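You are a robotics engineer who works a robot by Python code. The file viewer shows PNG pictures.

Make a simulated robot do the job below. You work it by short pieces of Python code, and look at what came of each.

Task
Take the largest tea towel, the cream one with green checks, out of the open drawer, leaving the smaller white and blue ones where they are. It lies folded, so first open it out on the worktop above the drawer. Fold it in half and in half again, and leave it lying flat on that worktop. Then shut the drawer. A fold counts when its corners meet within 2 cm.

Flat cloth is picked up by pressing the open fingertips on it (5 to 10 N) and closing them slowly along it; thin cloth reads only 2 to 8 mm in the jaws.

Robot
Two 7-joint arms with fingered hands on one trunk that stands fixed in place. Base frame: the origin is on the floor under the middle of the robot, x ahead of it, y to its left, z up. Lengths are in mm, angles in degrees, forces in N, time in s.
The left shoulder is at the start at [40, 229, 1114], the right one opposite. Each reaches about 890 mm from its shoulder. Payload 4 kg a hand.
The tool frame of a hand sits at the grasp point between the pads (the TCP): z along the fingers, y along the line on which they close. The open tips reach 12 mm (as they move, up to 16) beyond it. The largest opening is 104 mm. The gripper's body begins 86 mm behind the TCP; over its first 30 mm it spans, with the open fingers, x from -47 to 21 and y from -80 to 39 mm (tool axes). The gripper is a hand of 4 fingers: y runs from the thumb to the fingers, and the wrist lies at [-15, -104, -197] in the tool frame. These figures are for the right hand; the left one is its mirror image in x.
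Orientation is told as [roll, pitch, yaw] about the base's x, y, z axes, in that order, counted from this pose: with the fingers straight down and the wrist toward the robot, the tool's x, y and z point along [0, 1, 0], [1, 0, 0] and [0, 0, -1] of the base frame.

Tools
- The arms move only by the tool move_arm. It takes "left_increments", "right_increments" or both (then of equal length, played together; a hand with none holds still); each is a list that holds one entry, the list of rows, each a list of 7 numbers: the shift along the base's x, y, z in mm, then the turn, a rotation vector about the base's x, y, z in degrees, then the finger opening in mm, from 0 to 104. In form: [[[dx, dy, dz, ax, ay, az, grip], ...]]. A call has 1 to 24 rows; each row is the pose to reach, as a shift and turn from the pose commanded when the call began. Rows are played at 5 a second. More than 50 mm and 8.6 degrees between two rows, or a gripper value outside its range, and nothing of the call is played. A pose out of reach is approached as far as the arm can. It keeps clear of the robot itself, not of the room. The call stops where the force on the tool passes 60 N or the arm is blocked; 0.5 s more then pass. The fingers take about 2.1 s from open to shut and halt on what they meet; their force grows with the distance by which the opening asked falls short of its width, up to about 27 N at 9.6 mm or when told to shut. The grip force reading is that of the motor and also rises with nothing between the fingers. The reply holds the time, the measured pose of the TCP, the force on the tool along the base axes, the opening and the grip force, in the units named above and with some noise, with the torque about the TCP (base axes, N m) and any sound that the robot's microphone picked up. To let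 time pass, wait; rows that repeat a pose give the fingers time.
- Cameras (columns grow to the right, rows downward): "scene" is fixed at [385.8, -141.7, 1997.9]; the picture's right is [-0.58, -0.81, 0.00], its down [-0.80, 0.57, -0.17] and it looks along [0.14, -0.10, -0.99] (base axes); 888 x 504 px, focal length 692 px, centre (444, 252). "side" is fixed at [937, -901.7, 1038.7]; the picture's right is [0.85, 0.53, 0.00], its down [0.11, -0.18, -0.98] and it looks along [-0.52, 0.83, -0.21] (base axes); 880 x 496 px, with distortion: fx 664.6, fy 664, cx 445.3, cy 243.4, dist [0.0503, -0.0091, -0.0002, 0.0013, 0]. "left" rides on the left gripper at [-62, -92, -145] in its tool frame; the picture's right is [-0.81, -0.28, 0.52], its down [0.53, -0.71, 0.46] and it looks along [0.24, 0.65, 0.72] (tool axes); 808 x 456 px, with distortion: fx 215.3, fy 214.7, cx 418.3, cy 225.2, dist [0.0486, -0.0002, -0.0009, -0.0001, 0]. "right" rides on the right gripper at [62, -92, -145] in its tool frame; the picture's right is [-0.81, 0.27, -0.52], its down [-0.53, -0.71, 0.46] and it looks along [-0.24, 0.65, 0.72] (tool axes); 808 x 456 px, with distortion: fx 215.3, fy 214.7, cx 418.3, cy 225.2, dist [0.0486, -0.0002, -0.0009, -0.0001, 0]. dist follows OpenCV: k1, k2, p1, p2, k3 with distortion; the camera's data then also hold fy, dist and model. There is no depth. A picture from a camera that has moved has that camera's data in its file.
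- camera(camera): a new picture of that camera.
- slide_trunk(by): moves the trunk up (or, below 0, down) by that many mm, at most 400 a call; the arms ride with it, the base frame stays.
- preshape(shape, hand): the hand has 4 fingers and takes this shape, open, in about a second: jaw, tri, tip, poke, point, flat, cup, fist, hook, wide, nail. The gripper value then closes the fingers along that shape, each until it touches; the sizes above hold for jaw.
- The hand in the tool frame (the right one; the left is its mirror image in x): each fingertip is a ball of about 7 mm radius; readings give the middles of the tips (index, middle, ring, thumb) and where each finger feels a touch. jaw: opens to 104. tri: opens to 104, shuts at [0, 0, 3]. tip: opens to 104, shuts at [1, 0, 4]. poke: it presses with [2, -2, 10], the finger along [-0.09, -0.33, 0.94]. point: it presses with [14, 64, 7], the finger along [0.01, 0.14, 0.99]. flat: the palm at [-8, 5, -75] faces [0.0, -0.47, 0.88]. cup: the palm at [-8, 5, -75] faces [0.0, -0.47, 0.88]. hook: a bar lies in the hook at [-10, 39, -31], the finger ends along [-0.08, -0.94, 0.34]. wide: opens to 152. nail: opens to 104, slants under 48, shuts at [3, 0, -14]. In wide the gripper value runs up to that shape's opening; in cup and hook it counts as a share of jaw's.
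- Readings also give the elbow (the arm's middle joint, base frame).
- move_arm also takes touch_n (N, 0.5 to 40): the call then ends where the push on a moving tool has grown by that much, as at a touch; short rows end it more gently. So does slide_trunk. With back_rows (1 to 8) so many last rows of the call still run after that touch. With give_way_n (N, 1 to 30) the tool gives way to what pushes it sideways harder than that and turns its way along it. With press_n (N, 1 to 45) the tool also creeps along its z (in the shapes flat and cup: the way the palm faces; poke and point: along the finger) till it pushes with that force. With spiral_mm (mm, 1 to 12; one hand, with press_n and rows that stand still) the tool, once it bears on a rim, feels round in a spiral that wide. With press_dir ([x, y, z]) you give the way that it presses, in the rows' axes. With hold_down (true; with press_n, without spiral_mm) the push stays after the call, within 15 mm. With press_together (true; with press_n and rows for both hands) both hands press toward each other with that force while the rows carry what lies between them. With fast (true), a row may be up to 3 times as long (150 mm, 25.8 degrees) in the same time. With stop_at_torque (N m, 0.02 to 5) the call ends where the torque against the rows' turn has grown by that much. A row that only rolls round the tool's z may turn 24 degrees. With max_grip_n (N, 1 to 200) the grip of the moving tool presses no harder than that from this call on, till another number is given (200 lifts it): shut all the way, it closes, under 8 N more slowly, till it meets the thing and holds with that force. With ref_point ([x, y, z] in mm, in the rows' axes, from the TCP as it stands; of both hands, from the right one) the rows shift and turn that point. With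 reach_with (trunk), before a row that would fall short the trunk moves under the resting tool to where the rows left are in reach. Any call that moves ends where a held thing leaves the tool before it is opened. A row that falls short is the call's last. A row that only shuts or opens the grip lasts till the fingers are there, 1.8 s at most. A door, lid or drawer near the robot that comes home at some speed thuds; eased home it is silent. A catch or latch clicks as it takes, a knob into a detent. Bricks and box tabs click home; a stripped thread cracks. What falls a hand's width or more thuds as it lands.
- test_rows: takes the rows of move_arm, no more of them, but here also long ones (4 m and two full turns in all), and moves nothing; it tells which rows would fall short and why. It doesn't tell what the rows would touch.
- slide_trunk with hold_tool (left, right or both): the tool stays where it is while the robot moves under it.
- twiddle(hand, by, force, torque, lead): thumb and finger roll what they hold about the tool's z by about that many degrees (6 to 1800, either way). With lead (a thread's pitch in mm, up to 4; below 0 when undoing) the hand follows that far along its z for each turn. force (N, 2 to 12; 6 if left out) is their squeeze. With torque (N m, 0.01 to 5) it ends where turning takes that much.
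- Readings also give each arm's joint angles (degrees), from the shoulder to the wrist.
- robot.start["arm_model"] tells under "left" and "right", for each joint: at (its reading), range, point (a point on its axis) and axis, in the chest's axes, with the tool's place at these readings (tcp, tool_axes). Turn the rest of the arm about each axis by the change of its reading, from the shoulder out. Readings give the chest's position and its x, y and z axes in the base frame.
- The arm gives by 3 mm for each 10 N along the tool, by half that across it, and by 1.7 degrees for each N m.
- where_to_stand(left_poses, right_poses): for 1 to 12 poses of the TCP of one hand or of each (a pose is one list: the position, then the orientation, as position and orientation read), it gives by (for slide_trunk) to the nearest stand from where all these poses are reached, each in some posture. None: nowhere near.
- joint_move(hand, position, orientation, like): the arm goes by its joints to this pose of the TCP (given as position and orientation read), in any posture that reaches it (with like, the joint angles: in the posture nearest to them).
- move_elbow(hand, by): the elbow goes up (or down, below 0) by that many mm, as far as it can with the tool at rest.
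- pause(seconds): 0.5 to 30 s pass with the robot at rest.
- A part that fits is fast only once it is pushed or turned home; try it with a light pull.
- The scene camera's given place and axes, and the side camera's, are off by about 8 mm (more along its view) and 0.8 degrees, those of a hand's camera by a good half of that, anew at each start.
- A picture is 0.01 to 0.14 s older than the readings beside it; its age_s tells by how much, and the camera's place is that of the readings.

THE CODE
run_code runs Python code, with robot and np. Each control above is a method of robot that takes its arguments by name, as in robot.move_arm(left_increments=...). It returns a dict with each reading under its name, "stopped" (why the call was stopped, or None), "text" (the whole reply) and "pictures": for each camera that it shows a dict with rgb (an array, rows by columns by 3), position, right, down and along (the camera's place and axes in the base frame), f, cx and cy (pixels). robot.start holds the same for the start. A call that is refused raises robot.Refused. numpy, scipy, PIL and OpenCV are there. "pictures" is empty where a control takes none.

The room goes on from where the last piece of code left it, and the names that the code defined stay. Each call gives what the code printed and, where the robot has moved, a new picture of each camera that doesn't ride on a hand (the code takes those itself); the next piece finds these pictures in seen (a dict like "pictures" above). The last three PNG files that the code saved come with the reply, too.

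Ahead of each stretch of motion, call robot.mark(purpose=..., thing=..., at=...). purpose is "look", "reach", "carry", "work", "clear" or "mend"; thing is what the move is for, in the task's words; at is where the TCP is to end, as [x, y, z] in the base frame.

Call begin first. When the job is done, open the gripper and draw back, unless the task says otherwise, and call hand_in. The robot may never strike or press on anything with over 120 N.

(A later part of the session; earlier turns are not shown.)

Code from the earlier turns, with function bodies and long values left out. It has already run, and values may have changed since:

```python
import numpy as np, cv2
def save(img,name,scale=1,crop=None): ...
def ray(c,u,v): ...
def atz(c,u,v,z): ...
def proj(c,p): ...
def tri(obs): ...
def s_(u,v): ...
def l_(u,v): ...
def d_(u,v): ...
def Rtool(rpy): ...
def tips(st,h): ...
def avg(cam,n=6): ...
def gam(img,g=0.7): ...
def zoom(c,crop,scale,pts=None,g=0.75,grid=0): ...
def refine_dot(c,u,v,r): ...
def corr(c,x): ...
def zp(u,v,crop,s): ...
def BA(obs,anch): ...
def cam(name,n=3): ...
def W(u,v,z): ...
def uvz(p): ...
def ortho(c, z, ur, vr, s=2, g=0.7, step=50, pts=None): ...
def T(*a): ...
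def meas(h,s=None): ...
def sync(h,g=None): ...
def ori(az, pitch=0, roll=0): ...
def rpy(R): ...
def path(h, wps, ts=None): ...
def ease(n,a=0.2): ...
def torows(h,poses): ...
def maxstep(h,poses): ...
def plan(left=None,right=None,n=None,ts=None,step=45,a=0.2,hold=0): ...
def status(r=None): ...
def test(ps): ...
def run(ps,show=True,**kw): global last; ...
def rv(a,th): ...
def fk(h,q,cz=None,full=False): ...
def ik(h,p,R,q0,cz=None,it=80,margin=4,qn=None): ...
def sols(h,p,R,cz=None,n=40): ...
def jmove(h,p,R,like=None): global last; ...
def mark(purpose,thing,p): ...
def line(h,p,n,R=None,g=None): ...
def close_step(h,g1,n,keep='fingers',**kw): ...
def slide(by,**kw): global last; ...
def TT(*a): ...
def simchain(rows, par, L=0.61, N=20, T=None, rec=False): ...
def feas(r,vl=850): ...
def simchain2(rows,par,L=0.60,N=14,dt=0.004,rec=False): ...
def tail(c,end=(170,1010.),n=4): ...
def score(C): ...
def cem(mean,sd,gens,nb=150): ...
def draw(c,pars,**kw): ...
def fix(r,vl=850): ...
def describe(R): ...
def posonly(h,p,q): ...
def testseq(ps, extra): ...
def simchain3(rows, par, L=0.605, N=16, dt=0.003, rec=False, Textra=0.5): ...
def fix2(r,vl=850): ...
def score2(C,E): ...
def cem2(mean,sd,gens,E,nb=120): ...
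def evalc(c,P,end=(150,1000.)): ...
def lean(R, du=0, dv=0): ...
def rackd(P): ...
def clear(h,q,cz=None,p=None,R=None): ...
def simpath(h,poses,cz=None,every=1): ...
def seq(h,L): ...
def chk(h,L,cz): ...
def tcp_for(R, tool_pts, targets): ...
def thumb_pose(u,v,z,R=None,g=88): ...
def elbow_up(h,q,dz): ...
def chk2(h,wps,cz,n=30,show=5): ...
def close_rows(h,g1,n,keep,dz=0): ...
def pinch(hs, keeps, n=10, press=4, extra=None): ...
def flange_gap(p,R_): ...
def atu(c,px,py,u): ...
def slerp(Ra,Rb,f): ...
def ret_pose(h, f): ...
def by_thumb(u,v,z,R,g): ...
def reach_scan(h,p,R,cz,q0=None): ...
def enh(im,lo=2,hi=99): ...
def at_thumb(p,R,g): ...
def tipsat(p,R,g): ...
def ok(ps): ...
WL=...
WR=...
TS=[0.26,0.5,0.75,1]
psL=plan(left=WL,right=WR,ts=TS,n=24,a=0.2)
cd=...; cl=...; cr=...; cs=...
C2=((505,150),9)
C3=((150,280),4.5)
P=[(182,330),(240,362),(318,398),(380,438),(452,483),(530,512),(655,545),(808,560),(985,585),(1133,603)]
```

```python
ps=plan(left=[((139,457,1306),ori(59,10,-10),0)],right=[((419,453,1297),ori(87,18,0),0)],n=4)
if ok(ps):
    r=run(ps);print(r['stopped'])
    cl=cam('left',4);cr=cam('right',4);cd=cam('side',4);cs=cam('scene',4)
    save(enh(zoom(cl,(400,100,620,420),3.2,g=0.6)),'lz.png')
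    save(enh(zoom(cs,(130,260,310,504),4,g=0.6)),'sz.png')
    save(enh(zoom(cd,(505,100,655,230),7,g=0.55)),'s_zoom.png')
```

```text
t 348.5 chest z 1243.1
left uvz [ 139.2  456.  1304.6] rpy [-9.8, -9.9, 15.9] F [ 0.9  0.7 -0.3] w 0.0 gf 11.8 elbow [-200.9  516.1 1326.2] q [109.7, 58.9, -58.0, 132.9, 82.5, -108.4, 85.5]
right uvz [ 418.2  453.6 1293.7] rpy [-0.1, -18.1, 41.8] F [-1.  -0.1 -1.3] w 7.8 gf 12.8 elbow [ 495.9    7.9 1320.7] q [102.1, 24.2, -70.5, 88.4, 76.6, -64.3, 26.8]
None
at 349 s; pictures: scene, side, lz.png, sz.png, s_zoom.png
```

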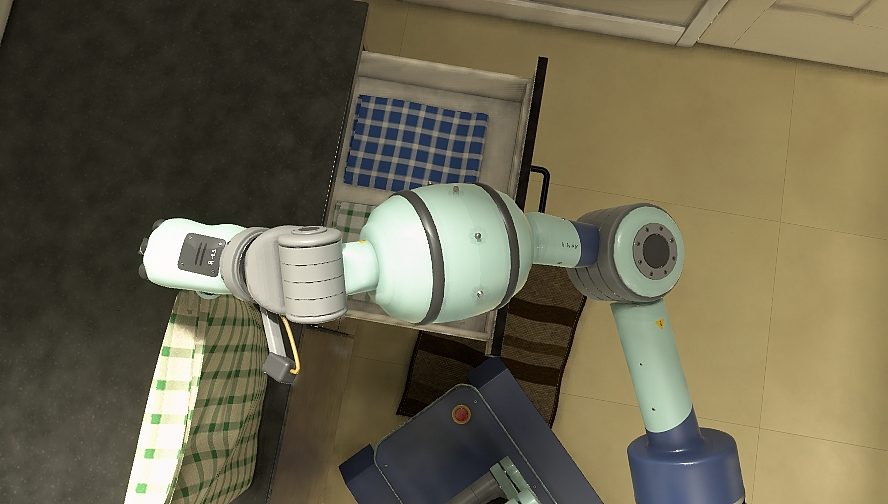

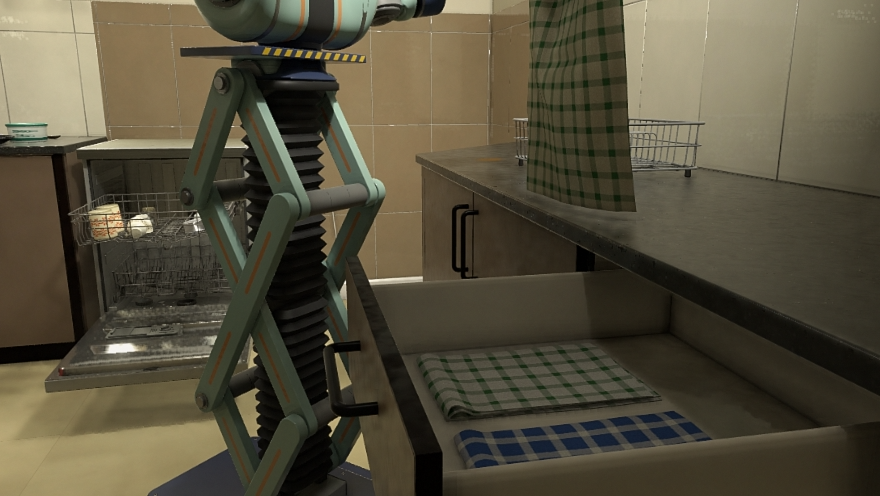

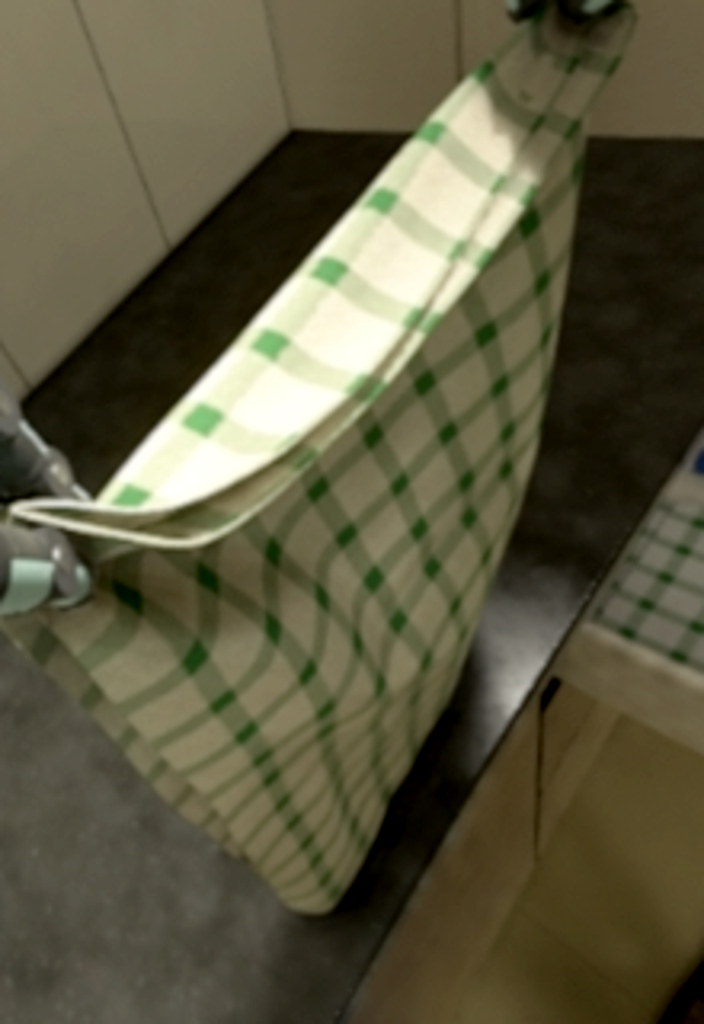

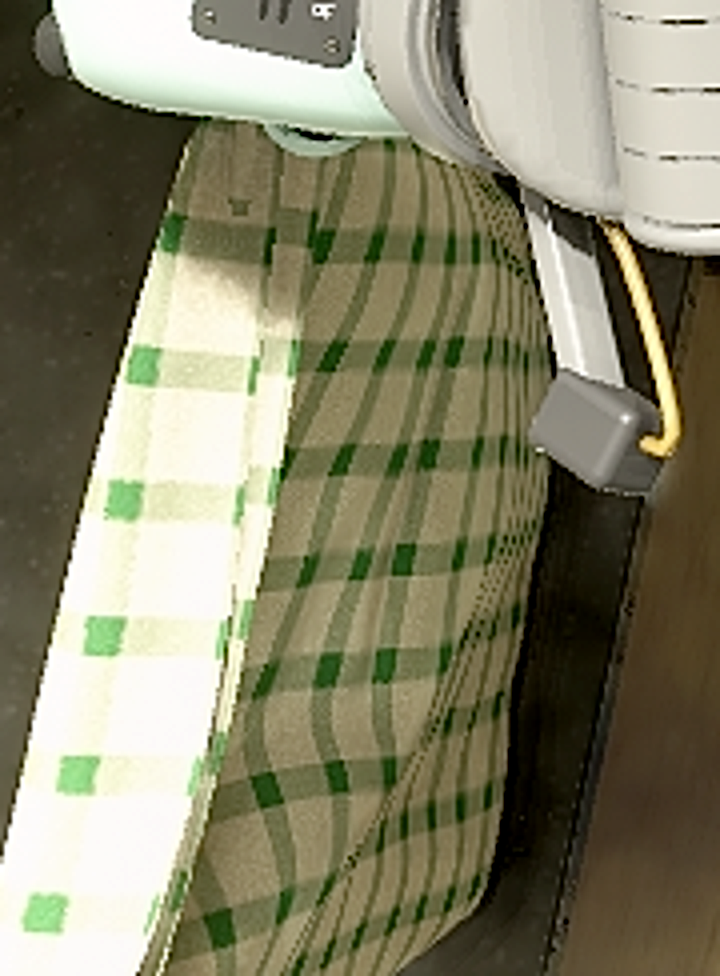

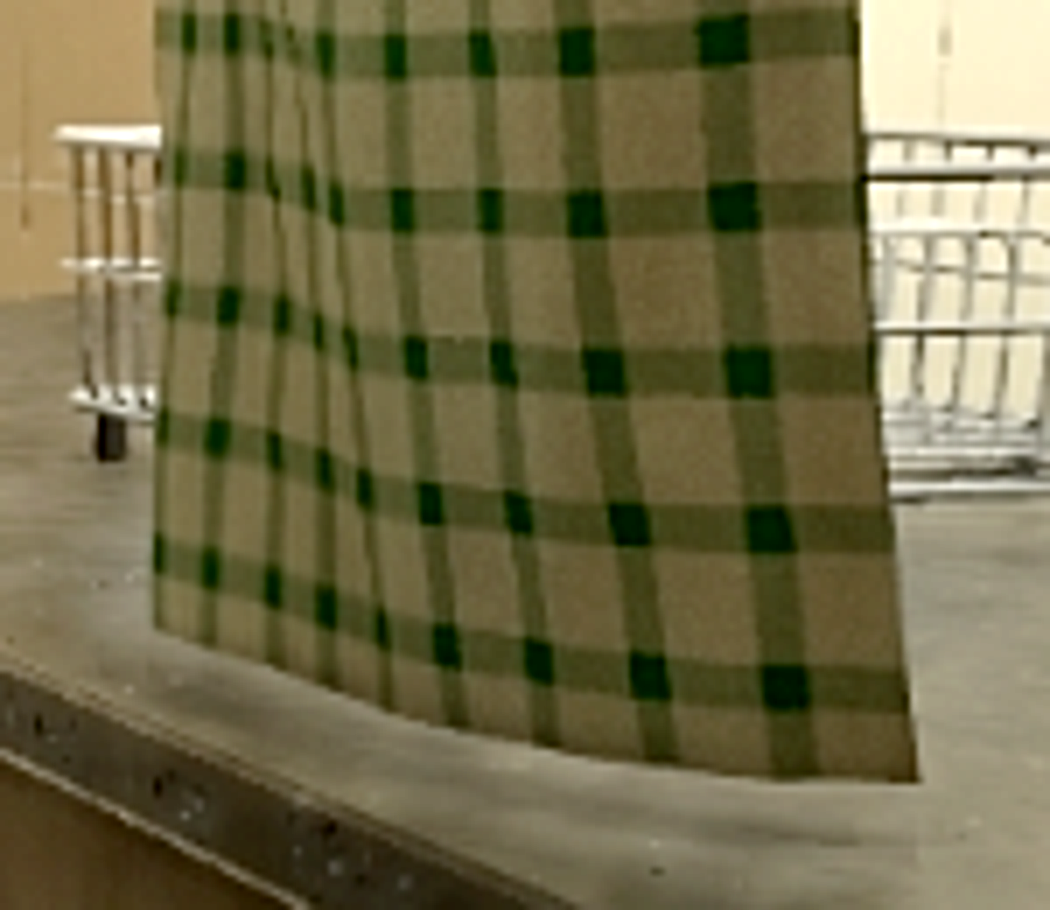

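```python
C2=((505,100),7);C3=((130,260),4)
P=[(155,628),(210,648),(273,668),(328,688),(388,710),(458,727),(548,747),(660,765),(797,778),(920,782)]
for p in P: print(p,[uvz(atz(cd,*zp(*p,*C2),z)).round(0)[:2].tolist() for z in (866,871,876,881)])
print('scene silhouette',[uvz(atz(cs,*zp(*p,*C3),872)).round(0)[:2].tolist() for p in [(483,905),(500,830),(507,730),(528,630),(545,520),(550,350),(520,205),(485,165)]])
print('left cam corner',TT((cl,*zp(305,914,(400,100),3.2)),(cd,*zp(155,628,*C2))))
save(enh(zoom(cr,(0,200,460,456),2.8,g=0.6)),'rz.png')
```

```text
(155, 628) [[101.0, 461.0], [135.0, 448.0], [169.0, 436.0], [203.0, 423.0]]
(210, 648) [[141.0, 462.0], [174.0, 449.0], [207.0, 437.0], [240.0, 424.0]]
(273, 668) [[179.0, 465.0], [211.0, 452.0], [242.0, 439.0], [274.0, 427.0]]
(328, 688) [[214.0, 466.0], [245.0, 453.0], [276.0, 440.0], [307.0, 428.0]]
(388, 710) [[251.0, 466.0], [280.0, 454.0], [310.0, 441.0], [340.0, 428.0]]
(458, 727) [[279.0, 472.0], [308.0, 460.0], [337.0, 447.0], [366.0, 434.0]]
(548, 747) [[311.0, 481.0], [339.0, 468.0], [367.0, 455.0], [395.0, 442.0]]
(660, 765) [[340.0, 495.0], [367.0, 482.0], [394.0, 468.0], [421.0, 454.0]]
(797, 778) [[362.0, 517.0], [389.0, 503.0], [416.0, 489.0], [442.0, 475.0]]
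(920, 782) [[373.0, 541.0], [399.0, 526.0], [426.0, 511.0], [452.0, 497.0]]
scene silhouette [[130.0, 447.0], [159.0, 447.0], [197.0, 452.0], [236.0, 452.0], [280.0, 454.0], [346.0, 466.0], [401.0, 490.0], [415.0, 508.0]]
left cam corner (array([120.1, 456.2, 869.2]), [2.4, 2.4])
at 349 s; pictures: rz.png
```

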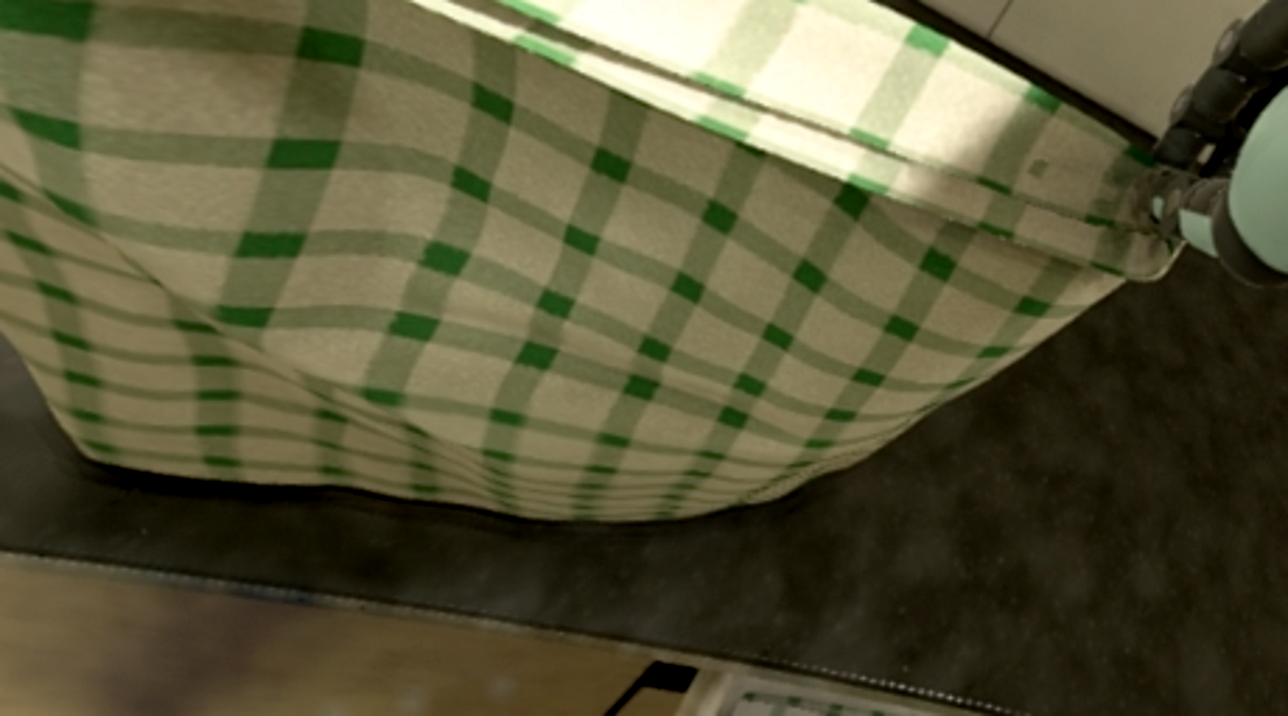

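```python
ps=plan(left=[((138,455,1304),ori(60,10,-10),0)],right=[((420,450,1298),ori(72,2,0),0)],n=5)
if ok(ps):
    r=run(ps);print(r['stopped'])
    cl=cam('left',4);cr=cam('right',4);cd=cam('side',4);cs=cam('scene',4)
    save(enh(zoom(cr,(0,200,460,456),2.8,g=0.6)),'rz.png')
    save(enh(zoom(cs,(130,260,310,504),4,g=0.6)),'sz.png')
    save(enh(zoom(cd,(505,100,655,230),7,g=0.55)),'s_zoom.png')
```

```text
t 350.5 chest z 1245.1
left uvz [ 138.3  454.  1303.4] rpy [-10.2, -10.2, 17.0] F [ 1.1 -0.3 -0.2] w 0.0 gf 12.5 elbow [-204.7  515.  1333. ] q [112.6, 59.8, -61.7, 134.1, 82.8, -106.9, 87.6]
right uvz [ 420.6  452.8 1294.3] rpy [-0.2, -2.0, 26.9] F [-0.9 -0.5 -0.4] w 7.8 gf 12.1 elbow [ 458.9   45.4 1364.5] q [109.0, 14.7, -74.9, 75.3, 79.6, -81.6, 35.5]
None
at 351 s; pictures: scene, side, rz.png, sz.png, s_zoom.png
```

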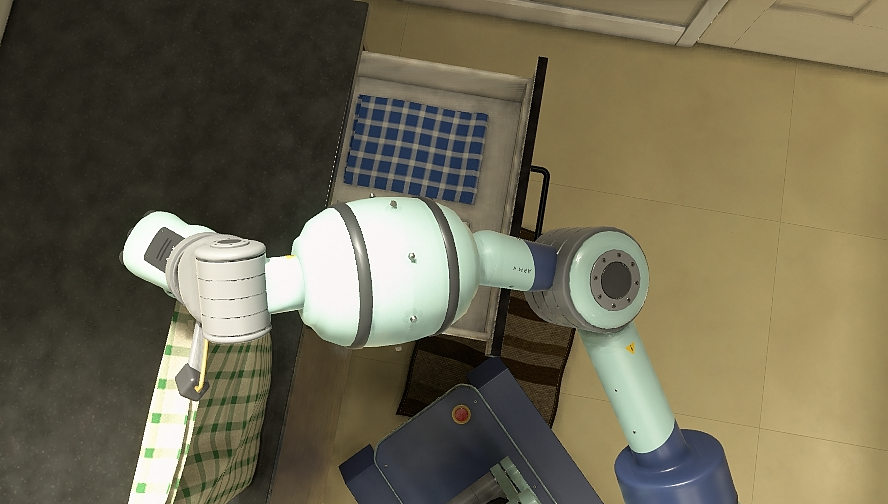

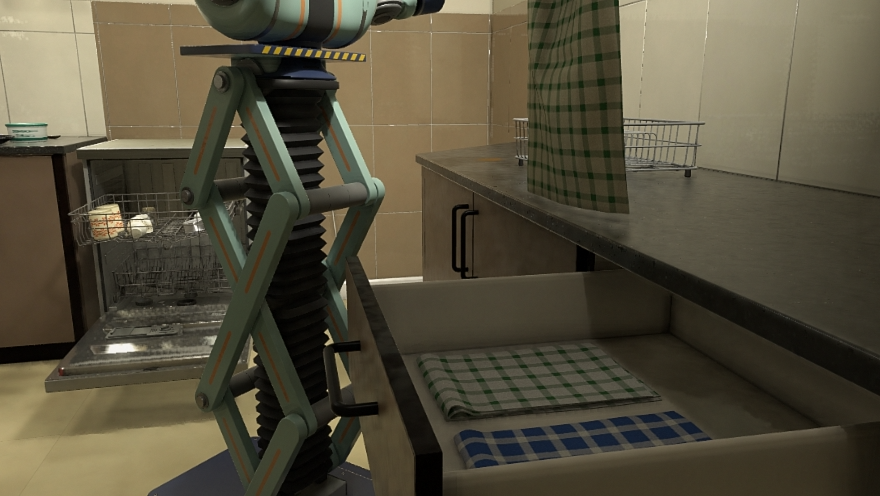

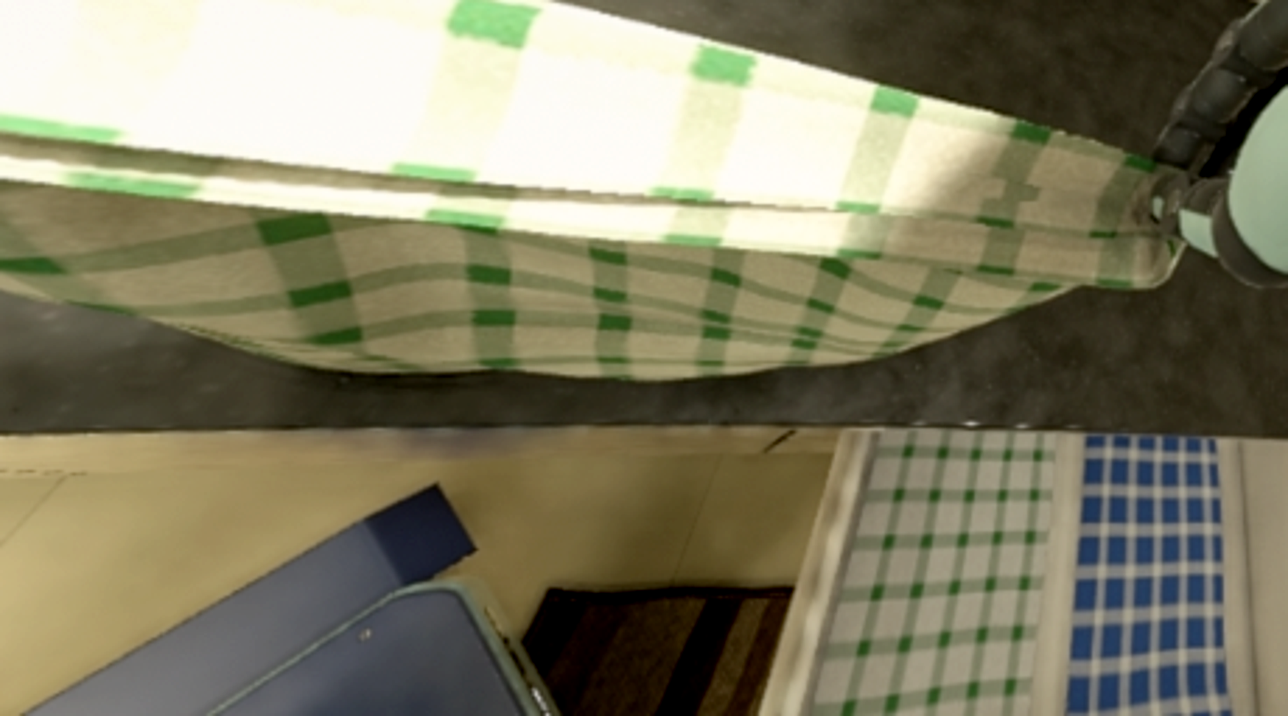

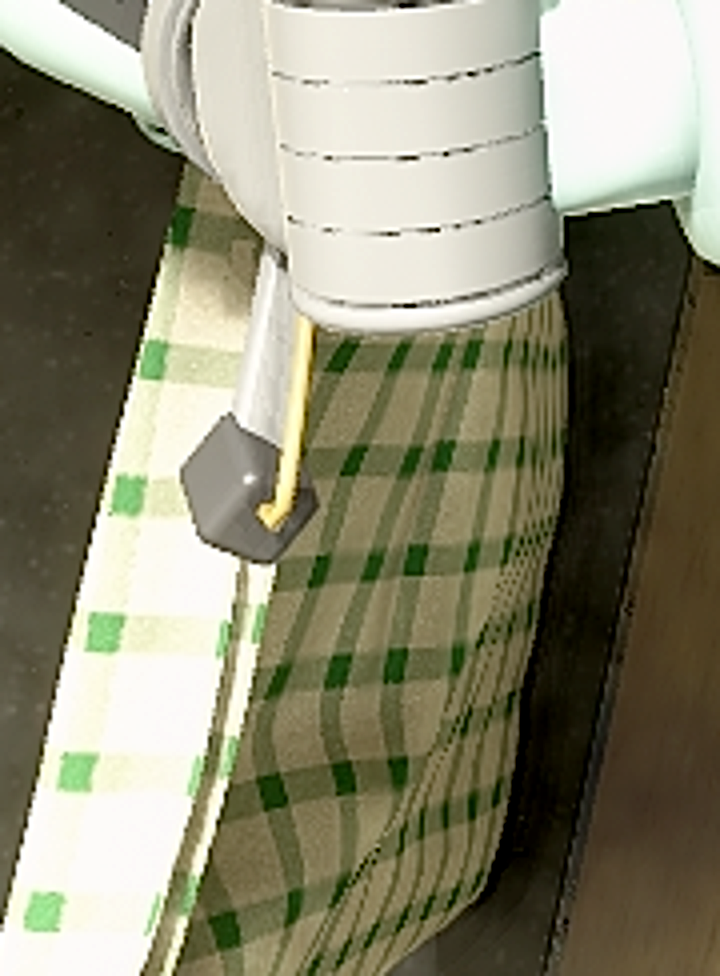

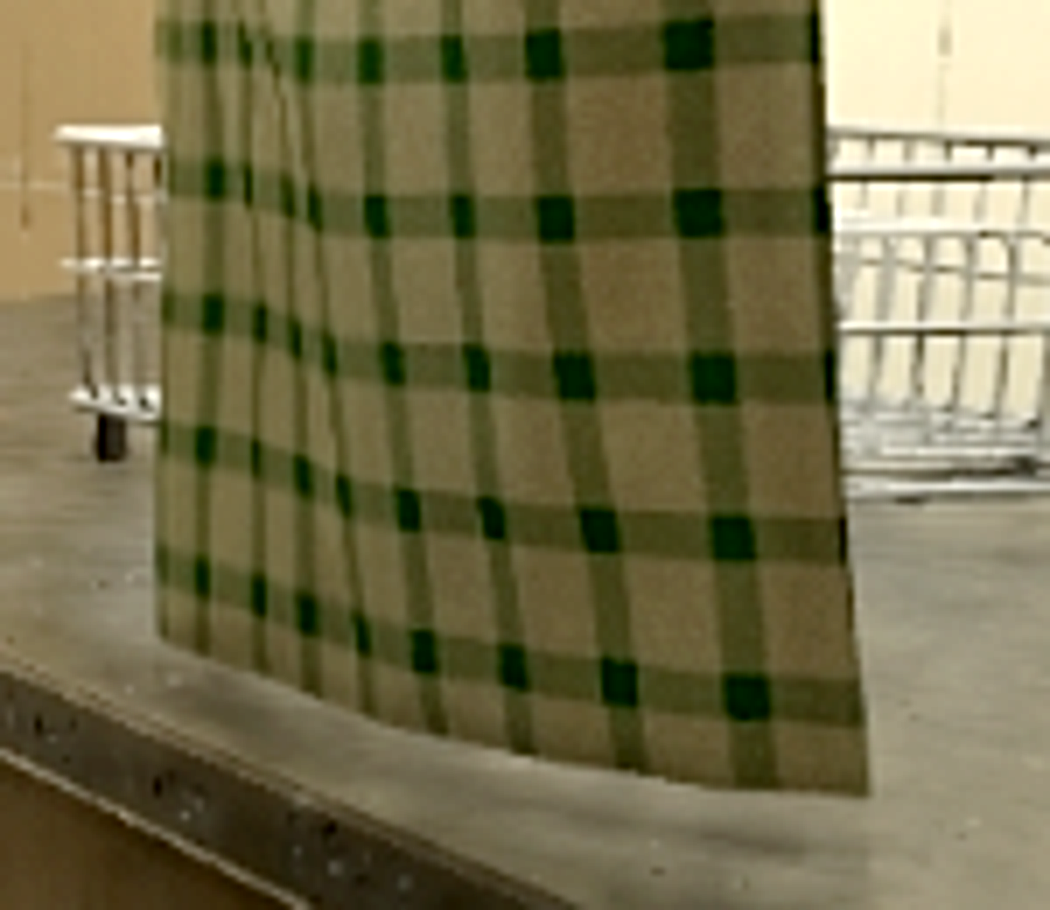

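```python
mark('work','lay the cream towel down for the second fold',(420,690,1085))
L0=np.array([138,455,1304.]);R0p=np.array([420,450,1298.])
DL=[(4,-5),(14,-10),(28,-14),(44,-19),(60,-26),(76,-36),(90,-48),(100,-58),(105,-63)]
DR=[(4,-5),(15,-10),(30,-14),(47,-18),(64,-25),(80,-35),(95,-48),(105,-59),(110,-65)]
ps={'left':seq('left',[(tuple(L0+[0,a,b]),ori(60,10+0.3*i,-10),0) for i,(a,b) in enumerate(DL)]),
    'right':seq('right',[(tuple(R0p+[0,a,b]),ori(72+0.3*i,2+1.2*i,0),0) for i,(a,b) in enumerate(DR)])}
if ok(ps):
    r=run(ps);print(r['stopped'])
    cl=cam('left',4);cr=cam('right',4);cd=cam('side',4);cs=cam('scene',4)
    save(np.vstack([gam(cl['rgb'],0.65),gam(cr['rgb'],0.65)]),'hands.png')
    save(ortho(cs,863,(50,520),(380,700),2.2,g=0.6),'o_scene.png')
    save(enh(zoom(cd,(500,100,700,230),6,g=0.55)),'s_zoom.png')
```

```text
t 352.8 chest z 1245.1
left uvz [ 138.4  559.1 1239.5] rpy [-10.3, -11.9, 17.6] F [ 1.2  0.5 -0.6] w 0.0 gf 12.4 elbow [-267.4  507.8 1279.7] q [98.9, 72.1, -65.9, 129.9, 67.8, -89.9, 73.6]
right uvz [ 418.9  563.  1230.9] rpy [0.0, -11.5, 29.5] F [-0.9 -0.5 -0.6] w 7.8 gf 11.4 elbow [ 425.6  109.6 1315.8] q [101.0, 4.0, -77.4, 61.6, 68.4, -64.2, 31.9]
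None
at 354 s; pictures: scene, side, hands.png, o_scene.png, s_zoom.png
```

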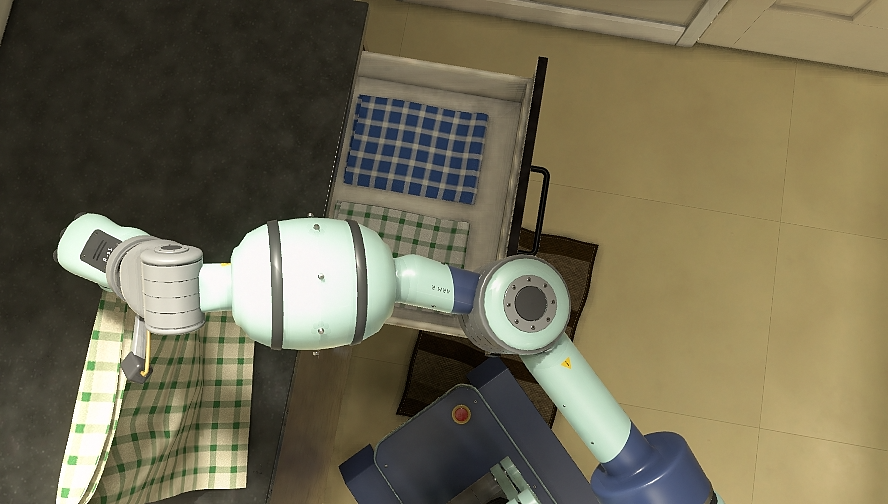

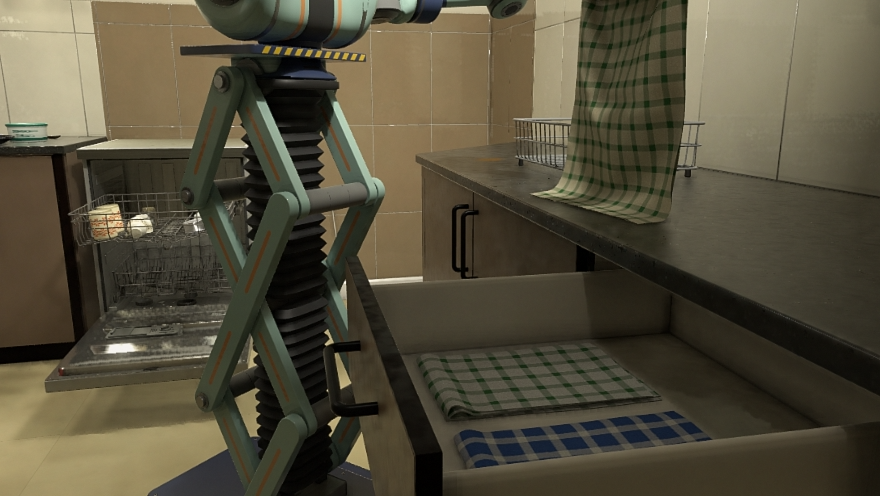

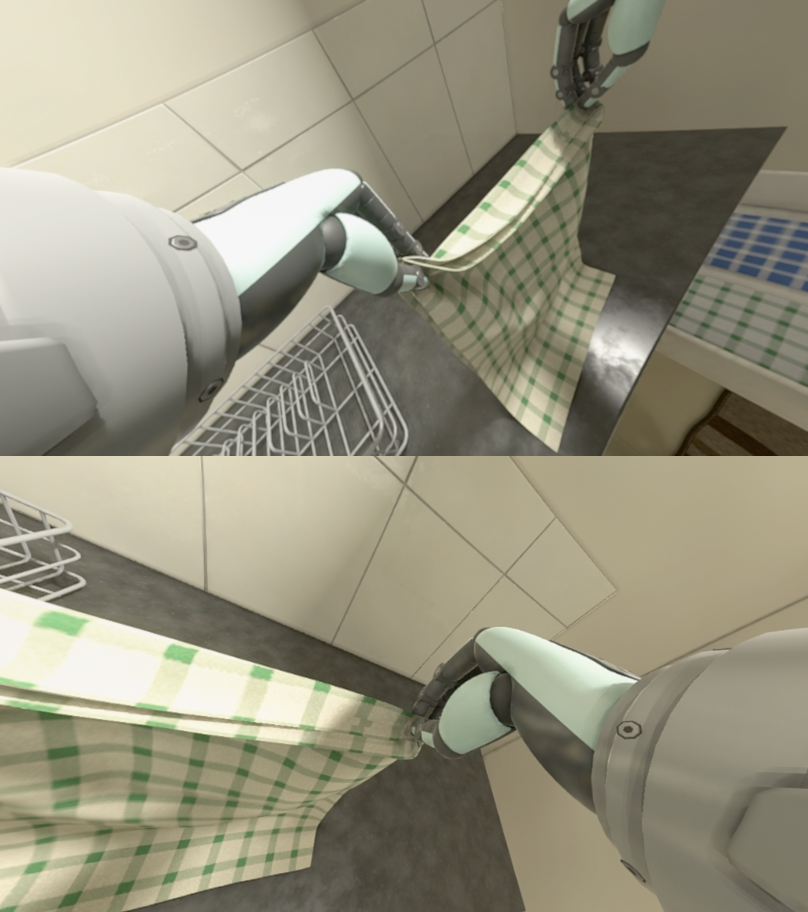

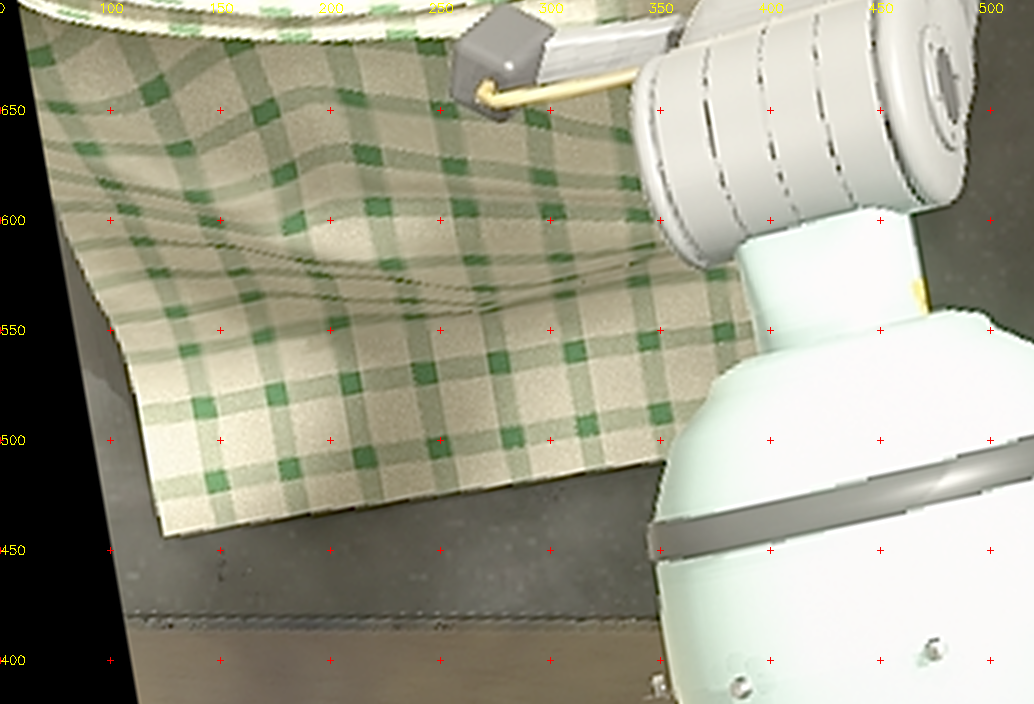

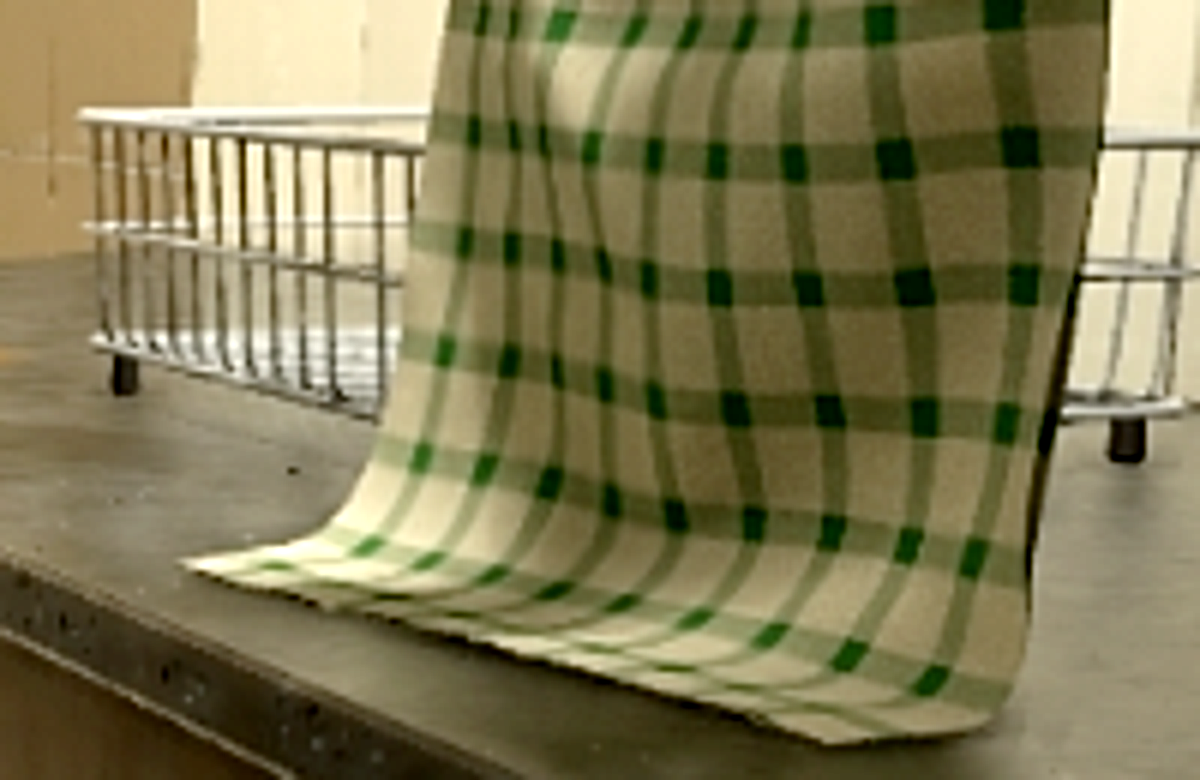

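```python
from scipy.optimize import minimize
def elastica(F,X,h,Lg,th0,ds):
    # strip from the laid edge (0,0) to the grip (X,h); free rotation at the grip; floor at z=0
    def f(th):
        c,s=np.cos(th),np.sin(th);x=np.cumsum(c)*ds;z=np.cumsum(s)*ds
        d=np.diff(th);pen=np.minimum(z,0)
        E=0.5*Lg**3*(d@d)/ds+ds*z.sum()+0.5*40*ds*(pen@pen)+0.5*K*((x[-1]-X)**2+(z[-1]-h)**2)
        gz=ds+40*ds*pen;gz[-1]+=K*(z[-1]-h);G=np.cumsum(gz[::-1])[::-1]
        g=G*c*ds-K*(x[-1]-X)*s*ds;g[:-1]-=Lg**3*d/ds;g[1:]+=Lg**3*d/ds
        return E,g
    K=400
    r=minimize(f,th0,jac=True,method='L-BFGS-B',options=dict(maxiter=6000,maxfun=9000,ftol=1e-13))
    th=r.x;return th,np.cumsum(np.cos(th))*ds,np.cumsum(np.sin(th))*ds
def simfold(F,pathXh,Lg,n=73):
    ds=F/n;X0,h0=pathXh[0];s=(np.arange(n)+.5)*ds;th=np.pi/2/(1+np.exp(-(s-(F-h0))/15))
    out=[]
    for (Xa,ha),(Xb,hb) in zip(pathXh,pathXh[1:]):
        for t in np.linspace(0,1,7)[1:]:
            X,h=Xa+(Xb-Xa)*t,ha+(hb-ha)*t;th,x,z=elastica(F,X,h,Lg,th,ds)
            k=np.argmax(x);back=np.where((np.arange(n)>k)&(th>np.pi*0.9))[0]
            low=z[back].min() if len(back) else None
            # where the grip would end if the top half were laid flat from the lowest point of the upper branch
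            j=back[np.argmin(z[back])] if len(back) else None
            endX=None if j is None else x[j]-(n-1-j)*ds
            out.append((round(X),round(h),round(x[k]),None if low is None else round(low),None if endX is None else round(endX)))
    return out
for Lg in (18,26):
    print(Lg,simfold(435.6,[(100,378),(180,270),(180,185),(100,98),(50,45)],Lg)[5:])
```

```text
18 [(180, 270, 181, None, None), (180, 256, 191, None, None), (180, 242, 202, None, None), (180, 228, 213, None, None), (180, 213, 223, None, None), (180, 199, 232, None, None), (180, 185, 241, None, None), (167, 170, 241, None, None), (153, 156, 215, 0, 7), (140, 142, 217, 0, 11), (127, 127, 219, 0, 14), (113, 112, 219, 0, 16), (100, 98, 220, 0, 17), (92, 89, 221, 0, 18), (83, 80, 221, 0, 19), (75, 72, 222, 0, 20), (67, 63, 222, 0, 20), (58, 54, 222, 0, 20), (50, 45, 222, 0, 20)]
26 [(180, 270, 185, None, None), (180, 256, 195, None, None), (180, 242, 206, None, None), (180, 228, 216, None, None), (180, 213, 226, None, None), (180, 199, 236, None, None), (180, 185, 245, None, None), (167, 170, 247, None, None), (153, 156, 247, None, None), (140, 142, 243, 29, 65), (127, 127, 215, 0, 12), (113, 112, 218, 0, 18), (100, 98, 221, 0, 23), (92, 89, 221, 0, 24), (83, 80, 222, 0, 25), (75, 72, 222, 0, 25), (67, 63, 222, 0, 26), (58, 54, 222, 0, 26), (50, 45, 222, 0, 26)]
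at 354 s; pictures: none, as the robot has not moved
```

```python
aa=np.array([0.989,0.148]);bb=np.array([-0.148,0.989]);C0=np.array([124,456.])
def PL(X,h,x=18): return (*(C0+x*aa+X*bb),861+h)
def PR(X,h,x=297.5): return (*(C0+x*aa+X*bb),861+h)
WL=[(PL(140,322,23),ori(60,15,-9),0),(PL(182,262,19),ori(60,20,-7),0),(PL(192,222),ori(60,23,-6),0),(PL(174,176),ori(58,27,-5),0),(PL(120,119),ori(55,33,-3),0)]
WR=[(PR(125,310,302.5),ori(76,24,0),0),(PR(177,250,298.5),ori(77,37,0),0),(PR(188,209),ori(78,42,0),0),(PR(171,160),ori(80,40,0),0),(PR(120,104),ori(84,28,0),0)]
TS=[0.24,0.48,0.62,0.78,1]
psM=plan(left=WL,right=WR,ts=TS,n=24,a=0.15)
print(ok(psM),[round(np.linalg.norm(a_[0]-b_[0])) for a_,b_ in zip(psM['left'],psM['right'])])
print(maxstep('left',psM['left']),maxstep('right',psM['right']))
simpath('left',psM['left'],1245,4);simpath('right',psM['right'],1245,3)
```

```text
True [282, 281, 281, 281, 280, 280, 280, 280, 280, 280, 280, 280, 280, 280, 280, 280, 280, 280, 280, 280, 280, 280, 280, 280]
(np.float64(16.43447951490069), np.float64(1.4548276410282992)) (np.float64(17.48867657396285), np.float64(2.6988469197573113))
0 [ 137.  562. 1237.] 0.0 [ 99.  72. -66. 130.  68. -90.  73.] ('elbow', 254) ('elbow', 361) {'elbow': 254, 'fore1': 316, 'bulb': 319, 'wrist': 397} [-266.  510. 1277.]
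4 [ 129.  587. 1200.] 0.0 [ 94.  77. -69. 131.  62. -82.  72.] ('elbow', 244) ('h5', 336) {'elbow': 244, 'fore1': 293, 'bulb': 285, 'wrist': 351} [-290.  500. 1263.]
8 [ 120.  620. 1154.] 0.0 [ 87.  82. -73. 131.  51. -72.  72.] ('h5', 209) ('h5', 292) {'elbow': 237, 'fore1': 266, 'bulb': 243, 'wrist': 292} [-312.  488. 1250.]
12 [ 114.  645. 1104.] 0.0 [ 81.  84. -78. 130.  38. -64.  77.] ('h5', 169) ('h5', 244) {'elbow': 232, 'fore1': 239, 'bulb': 200, 'wrist': 231} [-324.  480. 1241.]
16 [ 115.  638. 1050.] 0.0 [ 73.  84. -84. 132.  19. -60.  88.] ('h0', 130) ('h5', 191) {'elbow': 223, 'fore1': 212, 'bulb': 159, 'wrist': 176} [-326.  478. 1230.]
20 [ 120.  601. 1000.] 0.0 [ 65.  82. -90. 136.  -3. -64. 100.] ('h0', 107) ('h5', 143) {'elbow': 204, 'fore1': 185, 'bulb': 132, 'wrist': 153} [-317.  483. 1211.]
23 [124. 577. 980.] 0.2 [ 61.  79. -93. 138. -13. -68. 103.] ('h0', 118) ('h5', 124) {'elbow': 191, 'fore1': 172, 'bulb': 126, 'wrist': 159} [-308.  487. 1198.]
0 [ 419.  565. 1229.] 0.0 [101.   4. -77.  61.  68. -64.  32.] ('cam', 509) ('h5', 370) {'elbow': 699, 'fore1': 671, 'bulb': 582, 'wrist': 572} [ 428.  111. 1315.]
3 [ 412.  595. 1201.] 0.0 [ 97.   2. -79.  61.  62. -55.  35.] ('cam', 471) ('h5', 343) {'elbow': 680, 'fore1': 645, 'bulb': 550, 'wrist': 533} [ 424.  120. 1293.]
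6 [ 403.  630. 1165.] 0.0 [ 92.  -0. -82.  60.  51. -45.  42.] ('cam', 424) ('h5', 309) {'elbow': 654, 'fore1': 612, 'bulb': 510, 'wrist': 485} [ 414.  132. 1263.]
9 [ 396.  664. 1130.] 0.0 [ 87.  -4. -83.  55.  37. -35.  50.] ('cam', 381) ('h5', 276) {'elbow': 622, 'fore1': 576, 'bulb': 470, 'wrist': 440} [ 398.  146. 1230.]
12 [ 391.  682. 1092.] 0.0 [ 80.  -6. -81.  51.  19. -27.  60.] ('cam', 348) ('h6', 237) {'elbow': 594, 'fore1': 545, 'bulb': 437, 'wrist': 406} [ 382.  152. 1190.]
15 [ 391.  682. 1049.] 0.2 [ 74.  -7. -79.  49.   9. -22.  64.] ('cam', 334) ('h6', 192) {'elbow': 583, 'fore1': 533, 'bulb': 424, 'wrist': 392} [ 376.  148. 1157.]
18 [ 394.  661. 1008.] 0.0 [ 73.  -3. -84.  52.  14. -21.  62.] ('cam', 339) ('h5', 154) {'elbow': 601, 'fore1': 549, 'bulb': 436, 'wrist': 399} [ 390.  134. 1147.]
21 [399. 631. 975.] 0.0 [ 76.   1. -93.  57.  28. -21.  57.] ('cam', 354) ('h5', 120) {'elbow': 629, 'fore1': 576, 'bulb': 459, 'wrist': 416} [ 413.  121. 1162.]
23 [400. 619. 965.] 0.2 [ 77.   3. -95.  59.  33. -22.  55.] ('cam', 361) ('h5', 110) {'elbow': 639, 'fore1': 586, 'bulb': 468, 'wrist': 423} [ 422.  115. 1167.]
at 354 s; pictures: scene, side
```

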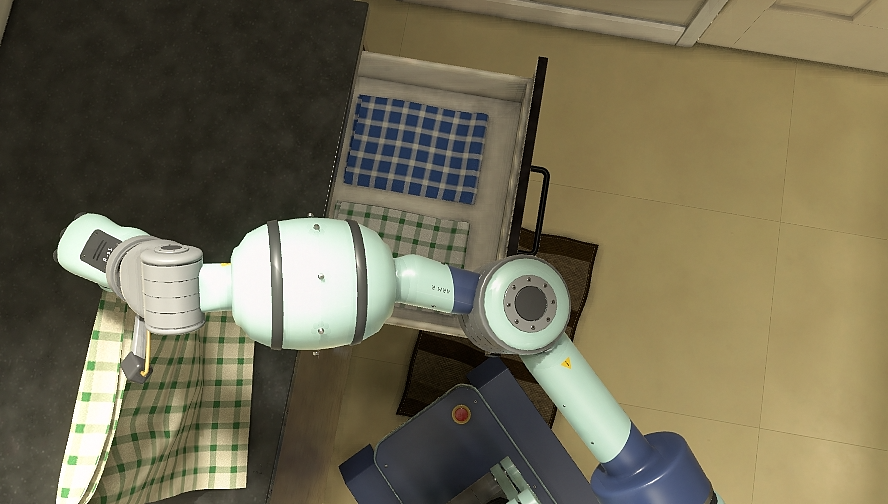

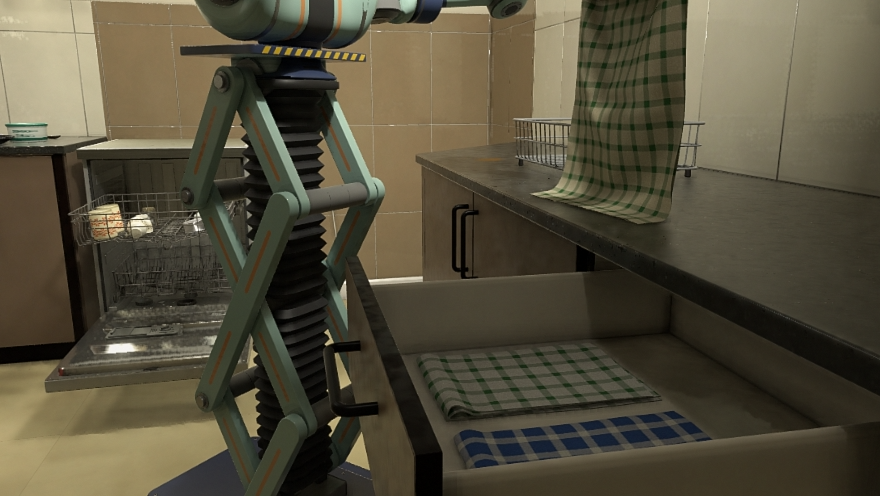

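```python
WL=[(PL(145,316,23),ori(60,15,-9),0),(PL(188,258,19),ori(60,20,-7),0),(PL(203,228),ori(60,23,-6),0)]
WR=[(PR(130,305,302.5),ori(76,24,0),0),(PR(183,245,298.5),ori(77,37,0),0),(PR(200,214),ori(78,43,0),0)]
psM=plan(left=WL,right=WR,ts=[0.42,0.82,1],n=15,a=0.2)
if ok(psM):
    r=run(psM);print(r['stopped'],[l for l in r['text'].split('\n') if 'reach' in l])
    cl=cam('left',4);cr=cam('right',4);cd=cam('side',4);cs=cam('scene',4)
    save(np.vstack([gam(cl['rgb'],0.65),gam(cr['rgb'],0.65)]),'hands.png')
    save(ortho(cs,863,(50,520),(400,760),2.2,g=0.6),'o_scene.png')
    save(enh(zoom(cd,(510,60,790,240),4.5,g=0.55)),'s_zoom.png')
```

```text
t 358.1 chest z 1243.7
left uvz [ 111.3  659.3 1089.4] rpy [-6.7, -22.6, 17.6] F [-0.1 -0.7  0.1] w 0.0 gf 12.7 elbow [-328.6  476.7 1240.1] q [79.0, 84.4, -80.5, 128.2, 32.3, -59.8, 79.0]
right uvz [ 388.9  699.7 1073.1] rpy [0.1, -42.8, 32.7] F [-1.7  0.9 -0.2] w 7.8 gf 11.9 elbow [ 352.1  162.5 1168.9] q [75.8, -11.3, -77.3, 41.2, 6.0, -20.3, 64.6]
None []
at 358 s; pictures: scene, side, hands.png, o_scene.png, s_zoom.png
```

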